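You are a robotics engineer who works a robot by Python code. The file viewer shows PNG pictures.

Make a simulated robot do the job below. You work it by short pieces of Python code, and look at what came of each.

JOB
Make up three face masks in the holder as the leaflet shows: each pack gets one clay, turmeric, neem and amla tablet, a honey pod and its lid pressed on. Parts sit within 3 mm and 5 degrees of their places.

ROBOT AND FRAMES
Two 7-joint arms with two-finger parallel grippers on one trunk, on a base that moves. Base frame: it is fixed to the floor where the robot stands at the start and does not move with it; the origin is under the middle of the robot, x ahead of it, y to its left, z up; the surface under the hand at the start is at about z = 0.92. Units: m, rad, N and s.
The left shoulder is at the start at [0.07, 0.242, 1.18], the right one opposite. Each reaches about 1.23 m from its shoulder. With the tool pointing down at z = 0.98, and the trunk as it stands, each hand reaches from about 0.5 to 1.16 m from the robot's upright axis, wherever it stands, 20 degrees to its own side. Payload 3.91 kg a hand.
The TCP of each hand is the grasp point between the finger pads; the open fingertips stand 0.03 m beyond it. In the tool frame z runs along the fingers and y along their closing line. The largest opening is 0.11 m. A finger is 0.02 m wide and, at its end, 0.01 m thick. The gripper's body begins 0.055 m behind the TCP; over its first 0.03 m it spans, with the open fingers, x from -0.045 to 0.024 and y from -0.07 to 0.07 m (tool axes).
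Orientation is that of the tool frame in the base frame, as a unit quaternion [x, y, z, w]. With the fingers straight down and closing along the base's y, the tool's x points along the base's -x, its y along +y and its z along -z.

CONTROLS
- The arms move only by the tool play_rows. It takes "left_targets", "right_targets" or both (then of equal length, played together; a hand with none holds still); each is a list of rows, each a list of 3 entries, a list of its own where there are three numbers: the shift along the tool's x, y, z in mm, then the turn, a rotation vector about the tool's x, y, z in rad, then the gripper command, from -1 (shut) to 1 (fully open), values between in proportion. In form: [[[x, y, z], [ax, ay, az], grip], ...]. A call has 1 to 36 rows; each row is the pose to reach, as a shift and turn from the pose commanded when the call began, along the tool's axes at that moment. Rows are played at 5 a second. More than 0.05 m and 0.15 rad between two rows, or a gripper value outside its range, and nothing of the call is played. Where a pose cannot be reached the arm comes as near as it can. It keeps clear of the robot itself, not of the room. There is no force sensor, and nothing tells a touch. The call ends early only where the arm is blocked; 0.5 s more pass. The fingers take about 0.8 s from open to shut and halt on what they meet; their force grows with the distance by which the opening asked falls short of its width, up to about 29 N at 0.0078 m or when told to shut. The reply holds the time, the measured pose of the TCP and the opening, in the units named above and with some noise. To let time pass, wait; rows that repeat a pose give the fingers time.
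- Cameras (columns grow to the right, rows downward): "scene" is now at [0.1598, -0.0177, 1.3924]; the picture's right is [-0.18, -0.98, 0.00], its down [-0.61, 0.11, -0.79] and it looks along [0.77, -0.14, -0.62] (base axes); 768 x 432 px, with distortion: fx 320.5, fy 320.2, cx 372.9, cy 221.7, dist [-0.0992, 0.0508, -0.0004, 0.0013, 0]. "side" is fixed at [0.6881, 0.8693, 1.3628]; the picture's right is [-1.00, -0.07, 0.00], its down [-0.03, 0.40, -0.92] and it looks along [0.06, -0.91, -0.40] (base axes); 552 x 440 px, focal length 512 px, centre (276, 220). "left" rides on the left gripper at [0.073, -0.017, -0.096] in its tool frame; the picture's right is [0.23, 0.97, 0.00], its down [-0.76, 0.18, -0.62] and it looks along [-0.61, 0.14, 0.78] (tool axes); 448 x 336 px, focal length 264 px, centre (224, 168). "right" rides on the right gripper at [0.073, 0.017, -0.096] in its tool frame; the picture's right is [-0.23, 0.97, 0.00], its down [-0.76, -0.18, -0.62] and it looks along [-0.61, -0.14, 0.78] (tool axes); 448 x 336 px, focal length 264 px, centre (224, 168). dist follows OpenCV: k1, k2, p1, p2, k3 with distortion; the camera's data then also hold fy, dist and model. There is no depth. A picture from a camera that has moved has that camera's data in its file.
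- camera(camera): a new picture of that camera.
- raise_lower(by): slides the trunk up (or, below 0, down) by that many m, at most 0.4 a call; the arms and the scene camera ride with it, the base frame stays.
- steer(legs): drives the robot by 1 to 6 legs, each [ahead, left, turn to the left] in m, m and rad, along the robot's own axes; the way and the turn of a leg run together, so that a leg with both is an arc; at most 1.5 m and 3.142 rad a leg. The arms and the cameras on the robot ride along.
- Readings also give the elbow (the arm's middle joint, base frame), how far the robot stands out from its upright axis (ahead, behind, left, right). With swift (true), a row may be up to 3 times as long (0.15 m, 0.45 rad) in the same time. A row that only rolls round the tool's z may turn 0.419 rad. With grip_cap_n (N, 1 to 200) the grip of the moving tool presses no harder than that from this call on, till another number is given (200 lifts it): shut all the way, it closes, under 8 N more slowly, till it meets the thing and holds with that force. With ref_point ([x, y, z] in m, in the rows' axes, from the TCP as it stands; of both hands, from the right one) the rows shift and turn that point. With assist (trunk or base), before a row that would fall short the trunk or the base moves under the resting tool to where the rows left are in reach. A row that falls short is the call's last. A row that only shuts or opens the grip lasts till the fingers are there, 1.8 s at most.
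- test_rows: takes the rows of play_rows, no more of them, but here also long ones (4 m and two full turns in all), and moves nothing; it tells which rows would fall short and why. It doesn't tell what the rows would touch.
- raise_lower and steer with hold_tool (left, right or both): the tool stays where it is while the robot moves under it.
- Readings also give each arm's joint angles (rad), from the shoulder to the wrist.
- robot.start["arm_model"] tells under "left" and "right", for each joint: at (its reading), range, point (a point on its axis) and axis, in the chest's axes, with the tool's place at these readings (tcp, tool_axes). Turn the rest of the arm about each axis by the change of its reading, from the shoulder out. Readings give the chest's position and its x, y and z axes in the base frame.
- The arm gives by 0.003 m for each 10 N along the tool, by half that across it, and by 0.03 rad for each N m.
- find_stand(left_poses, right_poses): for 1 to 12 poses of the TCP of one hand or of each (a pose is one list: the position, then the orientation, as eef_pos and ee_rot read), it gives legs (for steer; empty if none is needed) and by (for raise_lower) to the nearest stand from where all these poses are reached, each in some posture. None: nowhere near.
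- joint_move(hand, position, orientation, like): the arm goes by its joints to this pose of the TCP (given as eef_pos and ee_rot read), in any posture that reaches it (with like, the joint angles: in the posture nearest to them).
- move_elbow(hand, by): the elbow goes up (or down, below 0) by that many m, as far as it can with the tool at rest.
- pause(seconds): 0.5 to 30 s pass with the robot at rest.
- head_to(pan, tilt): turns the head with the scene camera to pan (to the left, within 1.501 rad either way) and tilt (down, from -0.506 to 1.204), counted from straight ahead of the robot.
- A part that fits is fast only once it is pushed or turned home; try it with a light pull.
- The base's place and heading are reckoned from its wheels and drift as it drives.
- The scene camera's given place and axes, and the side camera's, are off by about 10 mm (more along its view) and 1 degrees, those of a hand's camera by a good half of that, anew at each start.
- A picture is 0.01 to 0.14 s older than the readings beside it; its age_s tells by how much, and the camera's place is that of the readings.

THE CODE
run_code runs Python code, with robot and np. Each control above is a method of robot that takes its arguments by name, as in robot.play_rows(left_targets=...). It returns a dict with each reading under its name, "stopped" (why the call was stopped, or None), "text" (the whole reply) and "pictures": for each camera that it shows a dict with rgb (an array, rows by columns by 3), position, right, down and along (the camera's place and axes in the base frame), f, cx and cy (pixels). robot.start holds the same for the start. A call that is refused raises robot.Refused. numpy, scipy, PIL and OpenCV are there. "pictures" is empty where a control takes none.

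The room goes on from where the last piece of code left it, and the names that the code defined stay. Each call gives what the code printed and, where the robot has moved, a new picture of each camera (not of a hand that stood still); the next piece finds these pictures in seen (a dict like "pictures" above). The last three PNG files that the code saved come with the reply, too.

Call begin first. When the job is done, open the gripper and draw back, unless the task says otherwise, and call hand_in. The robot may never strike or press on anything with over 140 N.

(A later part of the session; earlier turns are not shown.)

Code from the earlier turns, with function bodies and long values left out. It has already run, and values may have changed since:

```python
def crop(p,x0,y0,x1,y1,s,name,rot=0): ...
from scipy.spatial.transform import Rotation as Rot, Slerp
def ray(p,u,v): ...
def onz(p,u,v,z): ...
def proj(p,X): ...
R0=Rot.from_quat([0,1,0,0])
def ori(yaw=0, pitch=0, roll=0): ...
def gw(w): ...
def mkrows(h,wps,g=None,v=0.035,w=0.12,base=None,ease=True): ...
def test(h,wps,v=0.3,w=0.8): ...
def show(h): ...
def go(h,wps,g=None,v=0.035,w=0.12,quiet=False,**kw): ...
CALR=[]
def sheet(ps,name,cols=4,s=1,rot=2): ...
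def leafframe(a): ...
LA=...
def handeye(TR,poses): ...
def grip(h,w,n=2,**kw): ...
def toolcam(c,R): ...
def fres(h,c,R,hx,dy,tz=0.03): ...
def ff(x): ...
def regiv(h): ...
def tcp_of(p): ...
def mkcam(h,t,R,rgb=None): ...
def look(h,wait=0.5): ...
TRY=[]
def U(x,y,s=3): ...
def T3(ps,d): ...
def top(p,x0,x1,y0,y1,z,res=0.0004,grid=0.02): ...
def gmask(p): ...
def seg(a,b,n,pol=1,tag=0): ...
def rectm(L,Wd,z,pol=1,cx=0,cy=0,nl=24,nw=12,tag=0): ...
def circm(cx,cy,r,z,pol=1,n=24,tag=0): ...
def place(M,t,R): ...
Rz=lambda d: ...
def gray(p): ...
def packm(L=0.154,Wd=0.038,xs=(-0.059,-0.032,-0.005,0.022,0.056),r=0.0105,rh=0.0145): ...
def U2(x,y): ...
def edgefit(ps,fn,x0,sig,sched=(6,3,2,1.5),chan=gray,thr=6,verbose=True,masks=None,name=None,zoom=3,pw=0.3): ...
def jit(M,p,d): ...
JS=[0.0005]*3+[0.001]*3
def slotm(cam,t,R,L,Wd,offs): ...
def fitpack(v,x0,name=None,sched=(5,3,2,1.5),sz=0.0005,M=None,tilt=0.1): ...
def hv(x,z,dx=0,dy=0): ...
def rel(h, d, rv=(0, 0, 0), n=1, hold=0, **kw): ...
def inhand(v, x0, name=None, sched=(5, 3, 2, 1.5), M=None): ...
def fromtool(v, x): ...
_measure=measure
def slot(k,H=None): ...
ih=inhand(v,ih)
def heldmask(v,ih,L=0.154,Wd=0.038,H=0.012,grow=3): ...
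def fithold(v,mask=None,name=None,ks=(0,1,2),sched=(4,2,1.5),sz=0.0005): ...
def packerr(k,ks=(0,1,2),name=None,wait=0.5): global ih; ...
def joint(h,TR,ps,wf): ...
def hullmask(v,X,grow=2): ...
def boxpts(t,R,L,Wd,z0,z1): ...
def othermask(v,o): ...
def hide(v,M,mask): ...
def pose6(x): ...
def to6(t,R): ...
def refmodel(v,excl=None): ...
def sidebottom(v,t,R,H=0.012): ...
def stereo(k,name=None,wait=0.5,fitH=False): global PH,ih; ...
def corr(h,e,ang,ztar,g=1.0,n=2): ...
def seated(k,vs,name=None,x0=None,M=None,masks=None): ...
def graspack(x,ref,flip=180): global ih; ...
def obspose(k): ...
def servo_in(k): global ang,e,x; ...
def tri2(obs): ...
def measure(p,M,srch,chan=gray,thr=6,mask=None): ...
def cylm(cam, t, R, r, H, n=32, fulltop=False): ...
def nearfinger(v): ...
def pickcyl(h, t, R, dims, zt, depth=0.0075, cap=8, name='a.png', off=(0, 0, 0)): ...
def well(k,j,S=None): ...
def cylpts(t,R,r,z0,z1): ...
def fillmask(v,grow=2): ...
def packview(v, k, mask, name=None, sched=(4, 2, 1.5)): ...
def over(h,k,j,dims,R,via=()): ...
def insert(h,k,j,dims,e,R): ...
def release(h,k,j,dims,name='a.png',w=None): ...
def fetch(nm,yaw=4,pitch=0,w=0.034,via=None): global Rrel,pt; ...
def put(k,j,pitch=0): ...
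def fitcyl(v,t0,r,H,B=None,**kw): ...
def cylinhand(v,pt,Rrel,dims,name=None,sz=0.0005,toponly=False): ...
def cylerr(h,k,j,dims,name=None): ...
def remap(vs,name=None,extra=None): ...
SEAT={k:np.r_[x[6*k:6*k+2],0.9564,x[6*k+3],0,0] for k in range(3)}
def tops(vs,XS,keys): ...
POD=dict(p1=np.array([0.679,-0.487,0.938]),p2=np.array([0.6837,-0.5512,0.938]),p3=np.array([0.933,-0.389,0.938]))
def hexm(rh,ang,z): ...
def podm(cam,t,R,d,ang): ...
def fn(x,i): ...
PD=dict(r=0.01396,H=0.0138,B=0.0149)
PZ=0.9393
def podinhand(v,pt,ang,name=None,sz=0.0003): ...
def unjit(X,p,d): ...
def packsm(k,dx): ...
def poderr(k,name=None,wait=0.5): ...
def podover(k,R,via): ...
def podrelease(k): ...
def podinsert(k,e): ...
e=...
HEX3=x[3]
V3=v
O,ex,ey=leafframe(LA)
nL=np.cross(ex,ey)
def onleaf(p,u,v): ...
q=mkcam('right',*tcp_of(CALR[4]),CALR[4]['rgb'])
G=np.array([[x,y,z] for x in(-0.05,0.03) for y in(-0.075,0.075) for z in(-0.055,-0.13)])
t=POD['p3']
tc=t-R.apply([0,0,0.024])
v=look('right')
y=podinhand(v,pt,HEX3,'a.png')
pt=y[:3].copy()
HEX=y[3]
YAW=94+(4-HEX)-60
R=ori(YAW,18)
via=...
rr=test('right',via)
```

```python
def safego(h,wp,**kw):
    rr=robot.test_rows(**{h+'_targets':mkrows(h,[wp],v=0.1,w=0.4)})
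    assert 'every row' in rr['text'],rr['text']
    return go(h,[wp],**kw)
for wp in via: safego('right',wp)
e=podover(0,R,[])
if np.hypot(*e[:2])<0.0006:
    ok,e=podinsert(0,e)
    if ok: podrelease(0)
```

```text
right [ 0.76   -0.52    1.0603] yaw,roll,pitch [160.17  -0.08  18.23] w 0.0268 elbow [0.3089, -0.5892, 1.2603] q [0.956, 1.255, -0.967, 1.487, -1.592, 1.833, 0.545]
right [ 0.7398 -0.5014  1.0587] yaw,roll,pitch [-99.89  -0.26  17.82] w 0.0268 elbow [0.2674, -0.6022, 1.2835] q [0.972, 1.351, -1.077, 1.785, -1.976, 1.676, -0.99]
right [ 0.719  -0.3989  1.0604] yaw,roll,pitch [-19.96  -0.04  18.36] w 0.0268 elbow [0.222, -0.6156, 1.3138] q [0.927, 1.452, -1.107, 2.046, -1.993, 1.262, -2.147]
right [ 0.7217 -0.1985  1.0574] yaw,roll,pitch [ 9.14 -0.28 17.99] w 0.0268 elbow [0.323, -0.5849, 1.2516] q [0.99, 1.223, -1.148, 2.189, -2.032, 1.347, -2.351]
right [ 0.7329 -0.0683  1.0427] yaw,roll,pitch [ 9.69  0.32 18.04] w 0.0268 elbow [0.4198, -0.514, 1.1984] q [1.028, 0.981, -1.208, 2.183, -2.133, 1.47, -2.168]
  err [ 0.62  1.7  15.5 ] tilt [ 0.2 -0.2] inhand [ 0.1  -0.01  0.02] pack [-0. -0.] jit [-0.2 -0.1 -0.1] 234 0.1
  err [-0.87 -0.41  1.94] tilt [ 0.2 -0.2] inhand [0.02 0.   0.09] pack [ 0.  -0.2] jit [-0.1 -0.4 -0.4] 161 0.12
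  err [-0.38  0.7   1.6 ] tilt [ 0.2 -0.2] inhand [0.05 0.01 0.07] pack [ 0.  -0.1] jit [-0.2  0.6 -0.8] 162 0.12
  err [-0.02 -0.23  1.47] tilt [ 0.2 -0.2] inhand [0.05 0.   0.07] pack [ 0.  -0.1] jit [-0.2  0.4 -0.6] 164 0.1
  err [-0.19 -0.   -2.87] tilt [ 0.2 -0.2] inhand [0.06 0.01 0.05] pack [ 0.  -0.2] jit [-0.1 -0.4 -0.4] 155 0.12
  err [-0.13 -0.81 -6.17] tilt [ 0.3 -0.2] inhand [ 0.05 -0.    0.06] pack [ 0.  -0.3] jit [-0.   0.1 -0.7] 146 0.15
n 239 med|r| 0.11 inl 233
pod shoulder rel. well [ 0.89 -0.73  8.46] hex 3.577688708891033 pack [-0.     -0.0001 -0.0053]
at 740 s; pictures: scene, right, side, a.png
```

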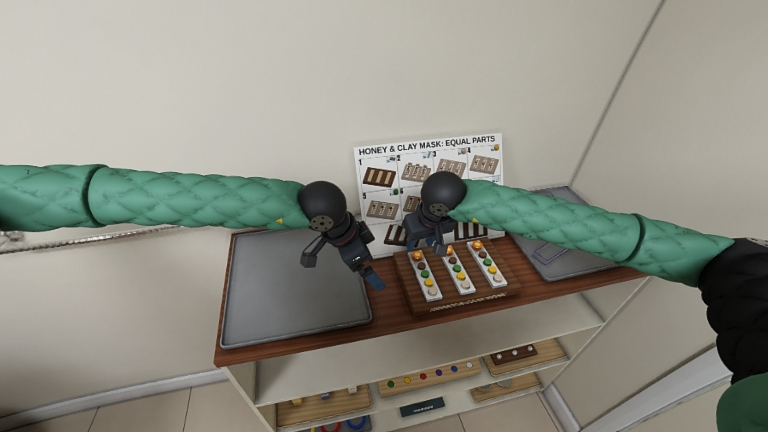

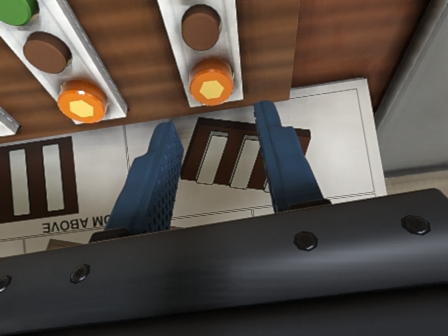

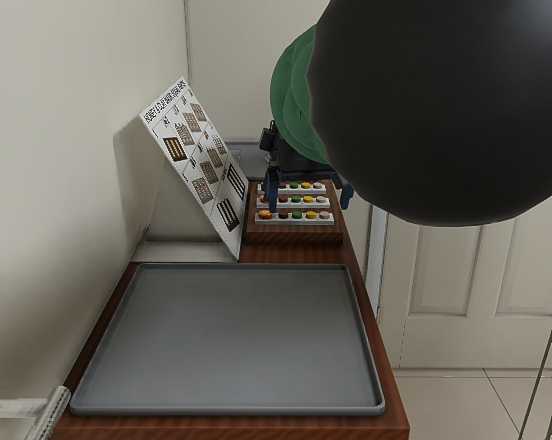

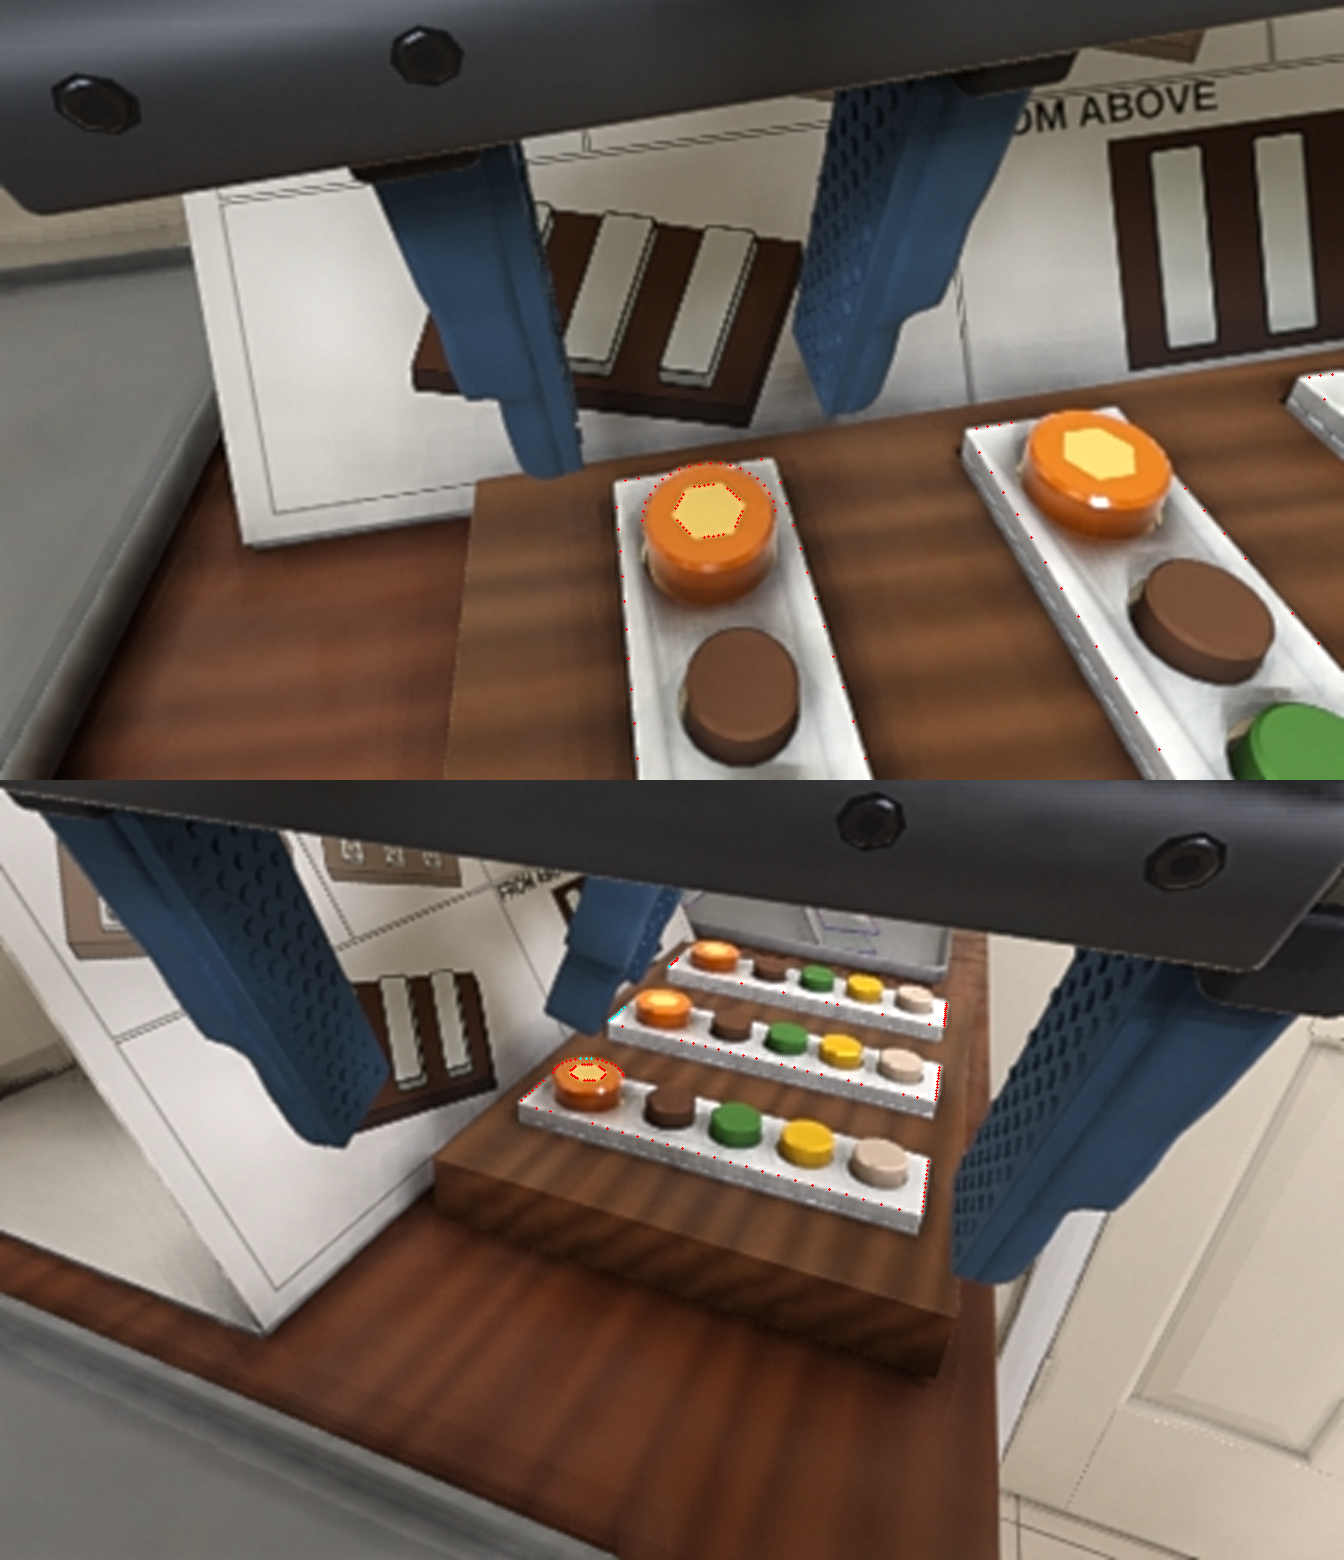

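```python
def purple(p):
    r=p['rgb'].astype(np.float32);return np.minimum(r[...,0],r[...,2])*0.5+r[...,2]*0.5-r[...,1]
go('right',[([0.72,-0.08,1.07],ori(0,5)),([0.73,-0.42,1.08],ori(-50))],g=gw(0.07),quiet=True)
LDV=[]
go('right',[([0.76,-0.46,1.03],ori(-66))]);LDV.append(look('right'))
go('right',[([0.70,-0.49,1.02],ori(-20,20))]);LDV.append(look('right'))
go('right',[([0.88,-0.51,1.02],ori(-20,20))]);LDV.append(look('right'))
go('right',[([0.92,-0.50,1.04],ori(-86,0))]);LDV.append(look('right'))
sheet([p['rgb'][:260] for p in LDV],'a.png',2,2)
def lidm(L,Wd,H,Lb=None,Wb=None,nl=30,nw=12):
    return np.vstack([rectm(L,Wd,0,2,nl=nl,nw=nw),rectm(Lb or L,Wb or Wd,-H,2,nl=nl,nw=nw,tag=1)])
init=np.array([[0.754,-0.480,-66.5],[0.8946,-0.508,-85.4],[0.981,-0.524,-92]])
vs=LDV+[V3,TRY[1]]
def fn(x,i): return jit(np.vstack([place(lidm(x[0],x[1],x[2],x[3],x[4]),np.r_[x[6+3*k:8+3*k],x[5]],Rz(x[8+3*k])) for k in range(3)]),vs[i],x[15+6*i:][:6])
x=edgefit(vs,fn,np.r_[0.1575,0.042,0.0165,0.1575,0.042,0.941,init.ravel(),np.zeros(36)],np.r_[[0.003]*6,[0.003,0.003,2]*3,JS*6],sched=(5,3,2,1.5),chan=purple,thr=5,pw=1,name='b.png',zoom=2)
print(x[:6]*1000,x[6:15].reshape(3,3),sep='\n');XL=x
```

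```text
right [ 0.7579 -0.4601  1.031 ] yaw,roll,pitch [-65.76  -0.12  -0.19] w 0.0701 elbow [0.272, -0.6022, 1.2812] q [0.977, 1.34, -1.103, 1.735, -1.719, 1.477, -1.618]
right [ 0.6996 -0.4883  1.0205] yaw,roll,pitch [-19.9   -0.11  20.02] w 0.0701 elbow [0.1755, -0.6247, 1.3402] q [0.864, 1.559, -1.152, 1.962, -1.974, 1.063, -2.267]
right [ 0.8822 -0.5122  1.0205] yaw,roll,pitch [-19.88  -0.    20.  ] w 0.0701 elbow [0.3203, -0.5823, 1.2553] q [1.002, 1.232, -1.105, 1.534, -1.969, 1.201, -2.473]
right [ 0.9196 -0.4988  1.04  ] yaw,roll,pitch [-86.11  -0.16  -0.01] w 0.0701 elbow [0.4078, -0.5356, 1.2311] q [1.082, 1.044, -1.023, 1.264, -1.838, 1.602, -1.487]
n 1092 med|r| 0.07 inl 1024
[157.6133  41.6969  15.81   159.2264  42.9809 941.5463]
[[  0.7534  -0.4794 -67.1085]
 [  0.8946  -0.5064 -86.0482]
 [  0.9789  -0.524  -92.747 ]]
at 754 s; pictures: scene, right, side, a.png, b.png
```

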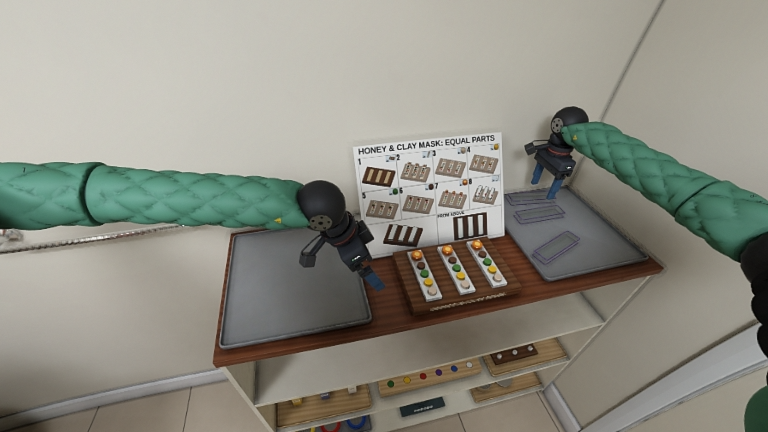

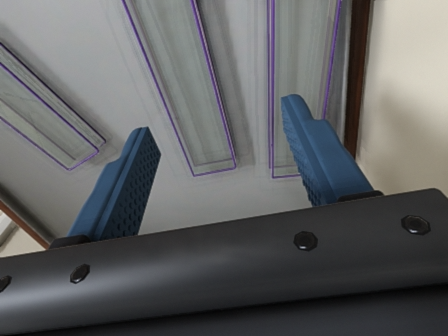

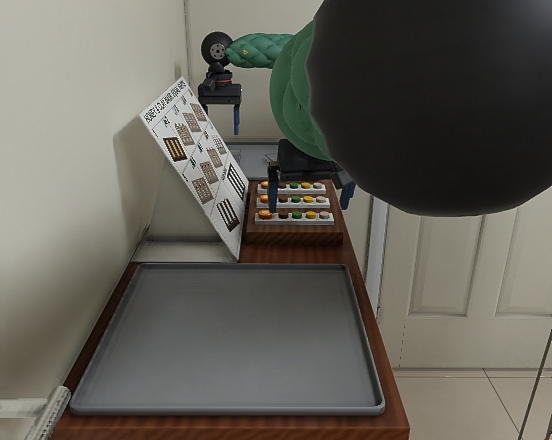

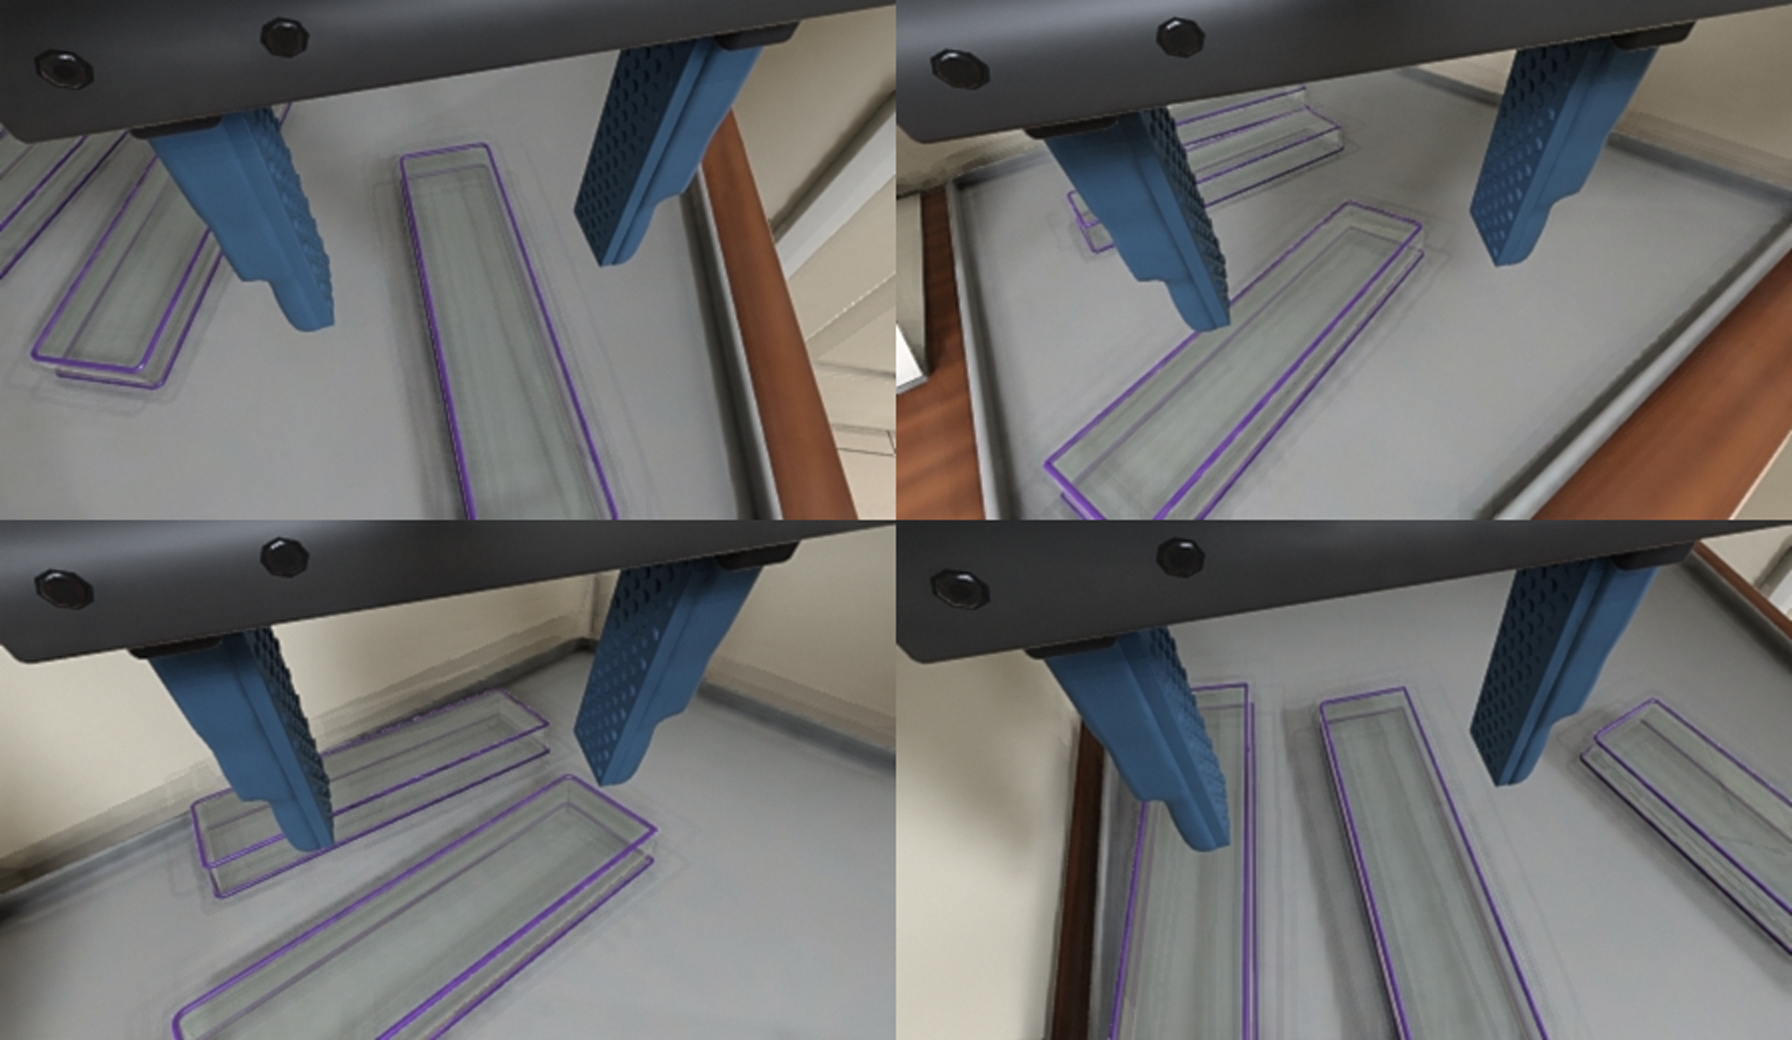

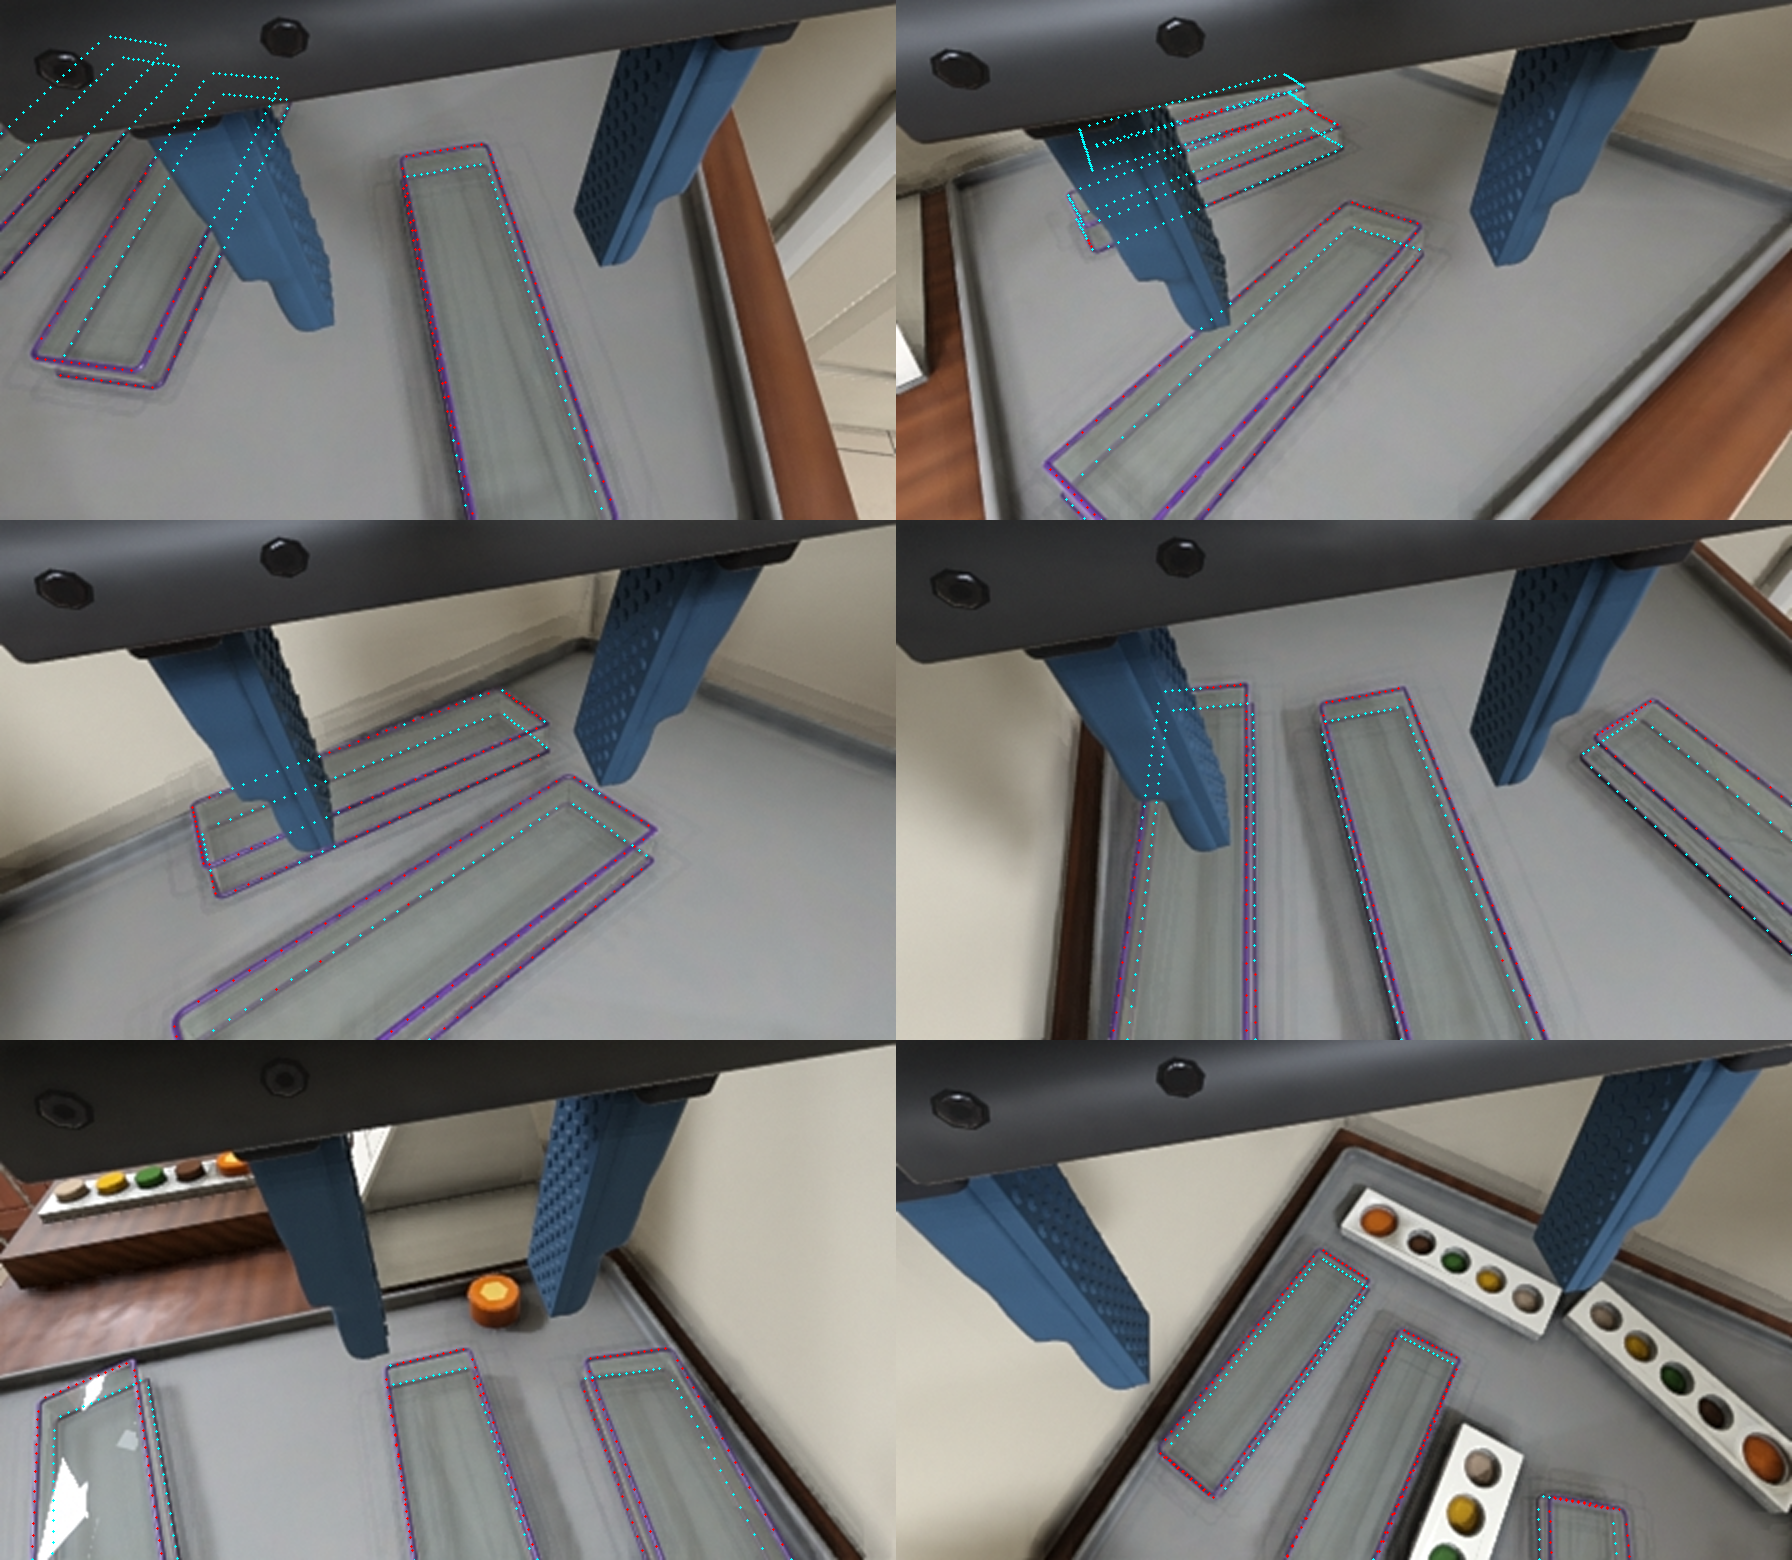

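```python
def purple(p):
    r=p['rgb'].astype(np.float32);return np.maximum(0,0.4*r[...,0]-r[...,1]+0.6*r[...,2])
_m2=measure
def measure(p,M,srch,chan=gray,thr=6,mask=None):
    k=M[:,6]==2
    if not k.any(): return _m2(p,M,srch,gray,thr,mask)
    ok=np.zeros(len(M),bool);uv=np.zeros((len(M),2));n=np.zeros((len(M),2))
    ok[k],uv[k],n[k]=_measure(p,M[k],max(srch,2.5),purple,5,mask)
    if (~k).any(): ok[~k],uv[~k],n[~k]=_m2(p,M[~k],srch,gray,thr,mask)
    return ok,uv,n
LD=dict(L=0.1576,Wd=0.0417,H=0.0158,Lb=0.1592,Wb=0.043);LZ=0.9415
LM=lidm(**LD,nl=40,nw=14)
def lidvis(v,t,R):
    # top outline, and the bottom outline where it faces the camera
    M=place(LM,t,R);nrm=np.cross(M[:,3:6],[0,0,1.]);d=v['position']-M[:,:3];vis=(d*nrm).sum(1)/d[:,2]
    return (M[:,7]==0)|(vis>0.2)
LID={k:np.r_[XL[6+3*k:8+3*k],LZ,XL[8+3*k]] for k in range(3)}
def fitlid(v,x0,name=None,sz=0.0004):
    kp=lidvis(v,x0[:3],Rz(x0[3]))
    return edgefit([v],lambda x,i:place(LM[kp],x[:3],Rz(x[3])),np.r_[x0[:2],LZ,x0[3]],[0.002,0.002,sz,2],sched=(5,3,2),pw=1,name=name,verbose=False)
def lidinhand(v,x0,name=None,sx=0.0001):
    kp=lidvis(v,*fromtool(v,x0))
    return edgefit([v],lambda x,i:place(LM[kp],*fromtool(v,x)),x0,[sx,0.001,0.0005,1,0.5,0.5],sched=(3,2),pw=1,name=name,verbose=False)
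def grasplid(x,w=0.056,cap=20):
    global ih
    safego('right',(hv(x,1.02),ori(x[3])),g=gw(w),v=0.025)
    v=look('right');x=fitlid(v,x,'b.png');print(x,edgefit.q)
    go('right',[(hv(x,0.985),ori(x[3]))],v=0.015,quiet=True)
    v=look('right');x=fitlid(v,x);print(x,edgefit.q,Rz(x[3]).inv().apply(v['t']-x[:3]))
    for it in range(3):
        go('right',[(hv(x,x[2]+0.0205),ori(x[3]))],v=0.008,quiet=True)
        v=look('right');x=fitlid(v,x);r=Rz(x[3]).inv().apply(v['t']-x[:3]);print(x,edgefit.q,'rel',r)
        if abs(r[1])<0.001 and abs(r[2]-0.0205)<0.0012 and abs(r[0])<0.0015: break
    print('w',grip('right',0,n=1,grip_cap_n=cap))
    v=look('right');r=Rz(x[3]).inv().apply(v['t']-x[:3])
    rel('right',[0,0,0.06],n=6)
    v=look('right');show('right')
    ih=lidinhand(v,np.r_[-r[0],0,-r[2],0,0,0],'a.png');print(ih,edgefit.q)
grasplid(LID[0])
```

```text
right [ 0.7545 -0.4774  1.0174] yaw,roll,pitch [-67.     0.38   0.16] w 0.0556 elbow [0.2616, -0.6024, 1.2746] q [0.883, 1.347, -1.026, 1.716, -1.738, 1.45, -1.632]
[  0.7533  -0.4795   0.9415 -67.056 ] (84, 0.03359151585268924, 84)
[  0.7527  -0.4798   0.9415 -67.0375] (85, 0.05462669344578286, 85) [ 0.0019 -0.0005  0.046 ]
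[  0.7529  -0.4797   0.9413 -67.0321] (64, 0.07220914593920244, 64) rel [-0.0006 -0.0003  0.0197]
w 0.0425
right [ 0.7511 -0.4783  1.0205] yaw,roll,pitch [-66.99   0.03   0.16] w 0.0425 elbow [0.2618, -0.605, 1.2763] q [0.874, 1.351, -1.011, 1.723, -1.738, 1.463, -1.628]
[ 0.0001 -0.0001 -0.0193  0.1197  0.0177 -0.0031] (34, 0.05076340630645059, 34)
at 764 s; pictures: scene, right, side, b.png, a.png
```

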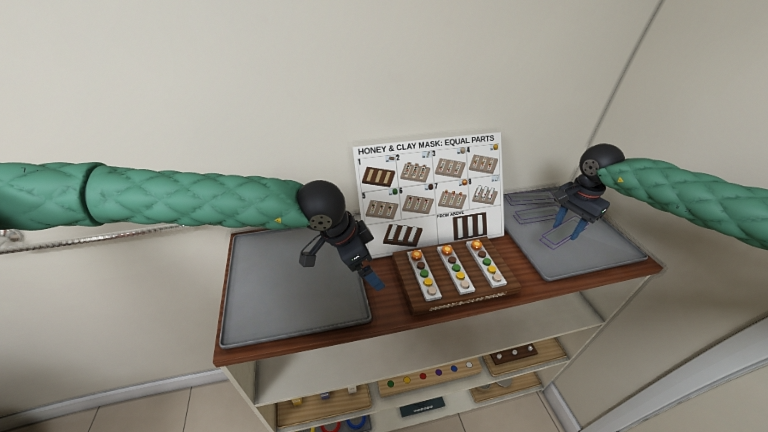

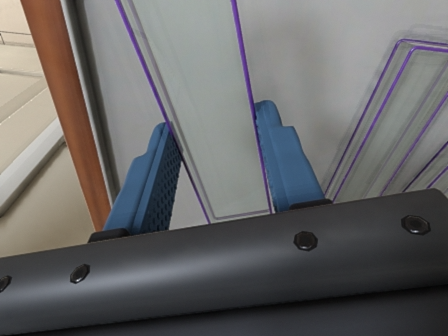

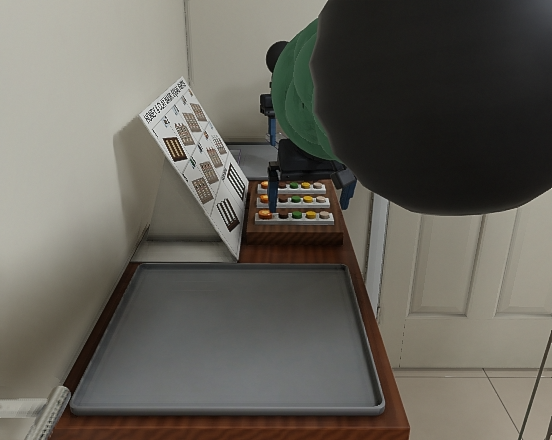

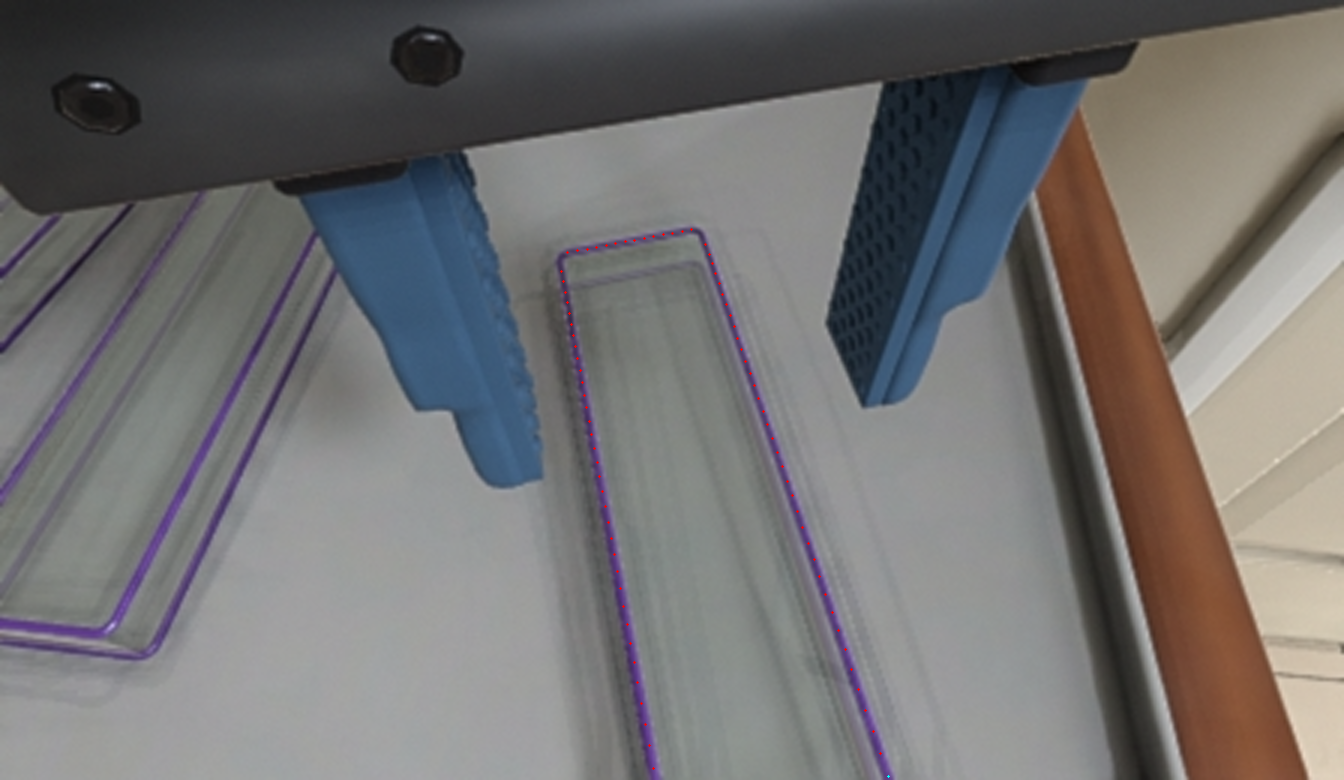

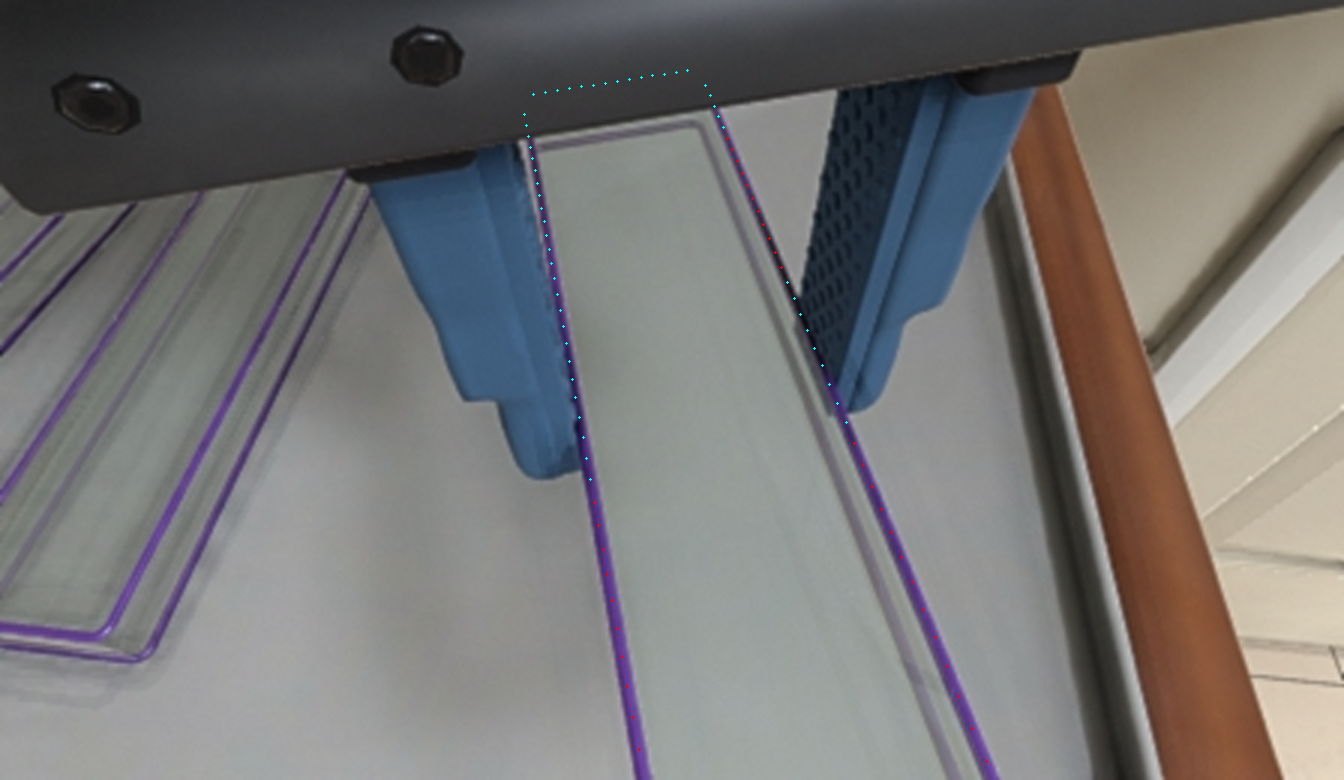

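```python
import inspect
for n in ['LD','ih','SEAT','HOLD','JS','PK']:
    print(n, globals()[n])
np.set_printoptions(suppress=True,linewidth=150)
print(LM[::12])
```

```text
LD {'L': 0.1576, 'Wd': 0.0417, 'H': 0.0158, 'Lb': 0.1592, 'Wb': 0.043}
ih [ 0.0001 -0.0001 -0.0193  0.1197  0.0177 -0.0031]
SEAT {0: array([ 0.7044, -0.0674,  0.9564,  3.9001,  0.    ,  0.    ]), 1: array([ 0.7101, -0.1525,  0.9564,  3.8781,  0.    ,  0.    ]), 2: array([ 0.7161, -0.2381,  0.9564,  4.1434,  0.    ,  0.    ])}
HOLD [ 0.7099 -0.1531  0.9491  4.0965]
JS [0.0005, 0.0005, 0.0005, 0.001, 0.001, 0.001]
PK {'L': 0.15405, 'Wd': 0.03785, 'xs': (-0.0596, -0.03257, -0.00554, 0.0215, 0.05603), 'r': 0.0109, 'rh': 0.01455}
[[ 0.0788 -0.0182  0.      0.      1.      0.      2.      0.    ]
 [ 0.0788  0.0154  0.      0.      1.      0.      2.      0.    ]
 [ 0.0352  0.0209  0.     -1.      0.      0.      2.      0.    ]
 [-0.0093  0.0209  0.     -1.      0.      0.      2.      0.    ]
 [-0.0537  0.0209  0.     -1.      0.      0.      2.      0.    ]
 [-0.0788  0.0014  0.      0.     -1.      0.      2.      0.    ]
 [-0.0574 -0.0209  0.      1.      0.      0.      2.      0.    ]
 [-0.013  -0.0209  0.      1.      0.      0.      2.      0.    ]
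 [ 0.0315 -0.0209  0.      1.      0.      0.      2.      0.    ]
 [ 0.0796 -0.0188 -0.0158  0.      1.      0.      2.      1.    ]
 [ 0.0796  0.0159 -0.0158  0.      1.      0.      2.      1.    ]
 [ 0.0355  0.0215 -0.0158 -1.      0.      0.      2.      1.    ]
 [-0.0094  0.0215 -0.0158 -1.      0.      0.      2.      1.    ]
 [-0.0542  0.0215 -0.0158 -1.      0.      0.      2.      1.    ]
 [-0.0796  0.0014 -0.0158  0.     -1.      0.      2.      1.    ]
 [-0.058  -0.0215 -0.0158  1.      0.      0.      2.      1.    ]
 [-0.0131 -0.0215 -0.0158  1.      0.      0.      2.      1.    ]
 [ 0.0318 -0.0215 -0.0158  1.      0.      0.      2.      1.    ]]
at 764 s; pictures: none, as the robot has not moved
```

```python
safego('left',obspose(2),v=0.03)
safego('right',(np.array([0.72,-0.42,1.06]),ori(4)),v=0.025,w=0.1)
def tcpfor(tl,Rl):
    RF=Rl*(Rz(ih[3])*Rot.from_euler('xy',ih[4:6],degrees=True)).inv()
    return tl-RF.apply(ih[:3]),RF*R0
k=2
safego('right',tcpfor(SEAT[k][:3]+[0,0,0.065],Rz(SEAT[k][3])),v=0.025)
safego('right',tcpfor(SEAT[k][:3]+[0,0,0.040],Rz(SEAT[k][3])),v=0.012)
v=look('right');o=look('left',0);sheet([v,o],'a.png',cols=2,s=2)
```

```text
left [ 0.6871 -0.0883  1.0634] yaw,roll,pitch [-78.08  -0.2   24.69] w 0.1103 elbow [0.6646, 0.4917, 1.3308] q [1.525, 0.23, -1.747, 1.876, -1.824, 0.99, -2.793]
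right [ 0.7217 -0.4209  1.0623] yaw,roll,pitch [ 3.9   0.13 -0.34] w 0.0425 elbow [0.251, -0.6085, 1.291] q [0.902, 1.381, -1.004, 1.881, -1.714, 1.515, -2.737]
right [ 0.7175 -0.2376  1.0392] yaw,roll,pitch [3.9  0.22 0.24] w 0.0425 elbow [0.3351, -0.5706, 1.2327] q [0.944, 1.18, -1.068, 2.051, -1.82, 1.59, -2.396]
right [ 0.7172 -0.2385  1.0174] yaw,roll,pitch [ 3.9  -0.23  0.11] w 0.0425 elbow [0.3356, -0.5714, 1.2275] q [0.92, 1.175, -1.084, 2.042, -1.852, 1.566, -2.398]
at 772 s; pictures: scene, right, left, side, a.png
```

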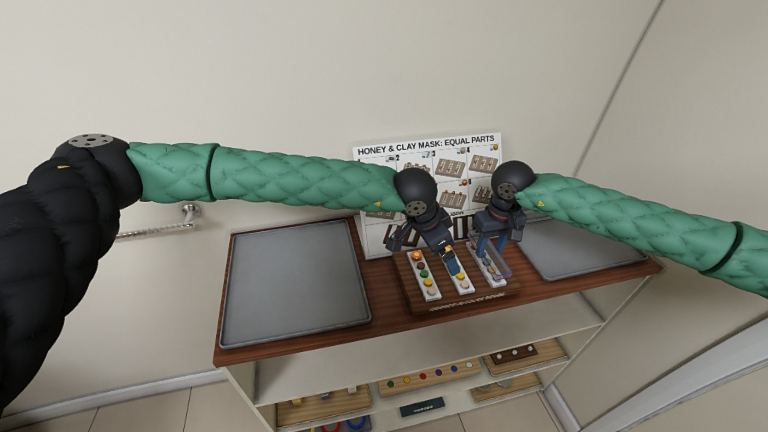

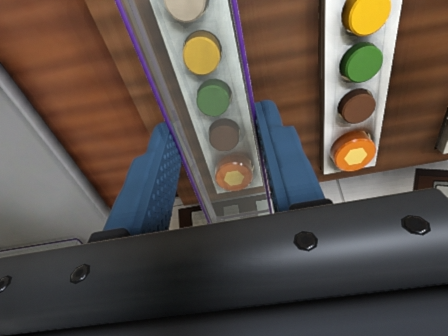

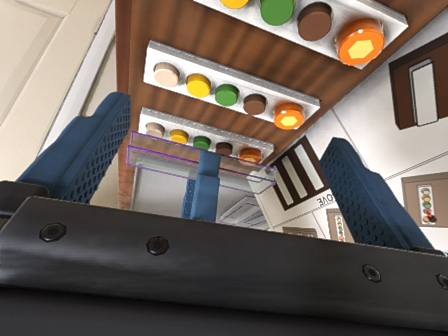

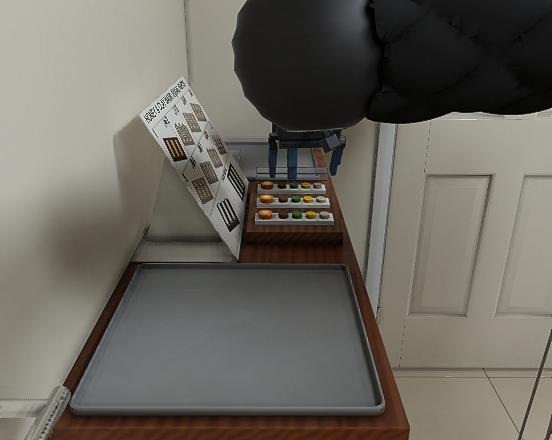

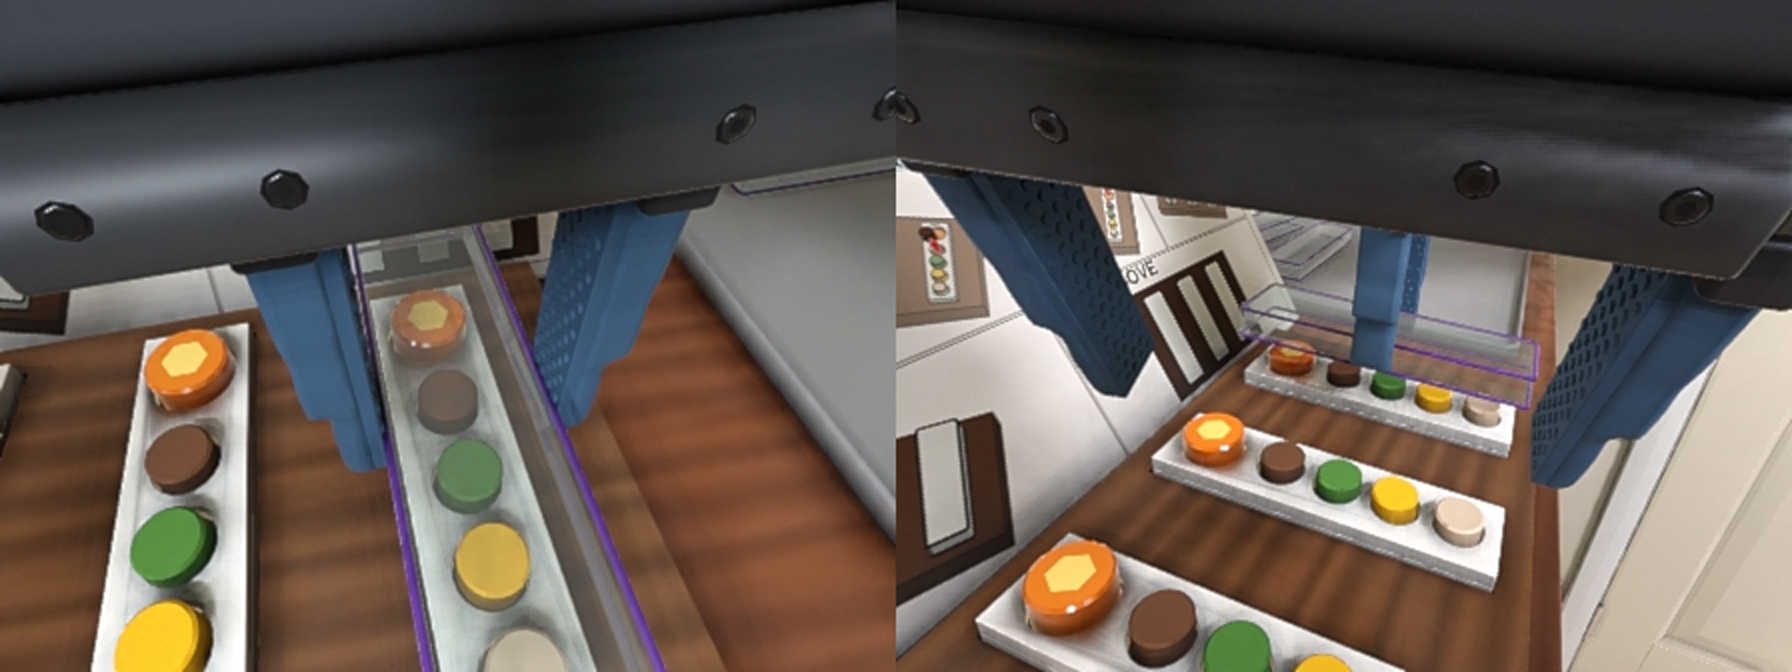

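```python
LIDON={}
def lidmask(v,grow=2):
    m=np.full((336,448),255,np.uint8)
    for k,x in LIDON.items(): m&=hullmask(v,boxpts(*pose6(x),0.160,0.044,0.001,-0.018),grow)
    return m
def liderr(k,name=None,wait=0.5,vs=None):
    global ih,VS
    if vs is None: vs=[look('right',wait),look('left',0)]
    v,o=vs;VS=vs
    t,R=fromtool(v,ih)
    P0=packsm(k,[0,0,0]);keep=[]
    for q in vs:
        m=fillmask(q)&lidmask(q)
        # pack edges are dropped where a line of the lid runs close to them
        uv=proj(q,place(LMD,t,R)[:,:3]);up=proj(q,P0[:,:3])
        dmin=np.sqrt(((up[:,None]-uv[None])**2).sum(2)).min(1)
        keep.append(~hide(q,P0,m)&(dmin>3.5))
    kl=[lidvis(q,t,R) for q in vs]
    def lp(x):
        t,R=fromtool(v,x[15:21]);return unjit(t,v,x[:6]),Rot.from_rotvec(x[3:6]).inv()*R
    def fn(x,i):
        Pm=jit(packsm(k,x[12:15])[keep[i]],vs[i],x[6*i:6*i+6])
        if i==0: return np.vstack([Pm,place(LM[kl[0]],*fromtool(v,x[15:21]))])
        return np.vstack([Pm,jit(place(LM[kl[1]],*lp(x)),o,x[6:12])])
    x=edgefit(vs,fn,np.r_[np.zeros(15),ih],np.r_[JS*2,0.0004,0.0004,0.15,0.001,0.0004,0.0006,0.3,0.7,0.7],sched=(3,2,1.5),pw=1,name=name,masks=[None,othermask(o,v)],verbose=False)
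    t,R=lp(x);tp,Rp=pose6(SEAT[k]+np.r_[x[12:14],0,x[14],0,0])
    e=t-tp;ang=(Rp.inv()*R).as_rotvec(degrees=True);liderr.ih=x[15:21];liderr.pose=to6(t,R)
    print('err',np.round(Rp.inv().apply(e)*1000,2),'ang',np.round(ang,2),'ih',np.round(x[15:18]*1000,2),np.round(x[18:21],2),'pack',np.round(x[12:14]*1000,1),np.round(x[14],2),'jit',np.round(x[:3]*1000,1),np.round(x[6:9]*1000,1),edgefit.q[2],round(edgefit.q[1],2))
    return e,ang
LMD=np.vstack([rectm(LD['L'],LD['Wd'],0,2,nl=200,nw=60),rectm(LD['Lb'],LD['Wb'],-LD['H'],2,nl=200,nw=60)])
e,ang=liderr(2,'a.png',vs=[v,o])
ih=liderr.ih.copy()
e,ang=liderr(2,'a.png')
crop(VS[1],115,100,295,210,7,'b.png',rot=2)
```

```text
err [-0.2   0.4  41.28] ang [-0.42  0.2  -0.26] ih [ -0.03   0.04 -19.33] [-0.02 -0.23  0.24] pack [-0.1  0.1] -0.03 jit [-0.1 -0.7 -0.4] [-0.9 -0.7  0.2] 304 0.09
err [-0.31  0.43 41.31] ang [-0.41  0.23 -0.28] ih [  0.18   0.08 -19.11] [-0.05 -0.22  0.28] pack [-0.2  0.2] -0.03 jit [-0.2 -0.6 -1. ] [-0.9 -0.7  0.3] 295 0.09
at 772 s; pictures: scene, side, a.png, b.png
```

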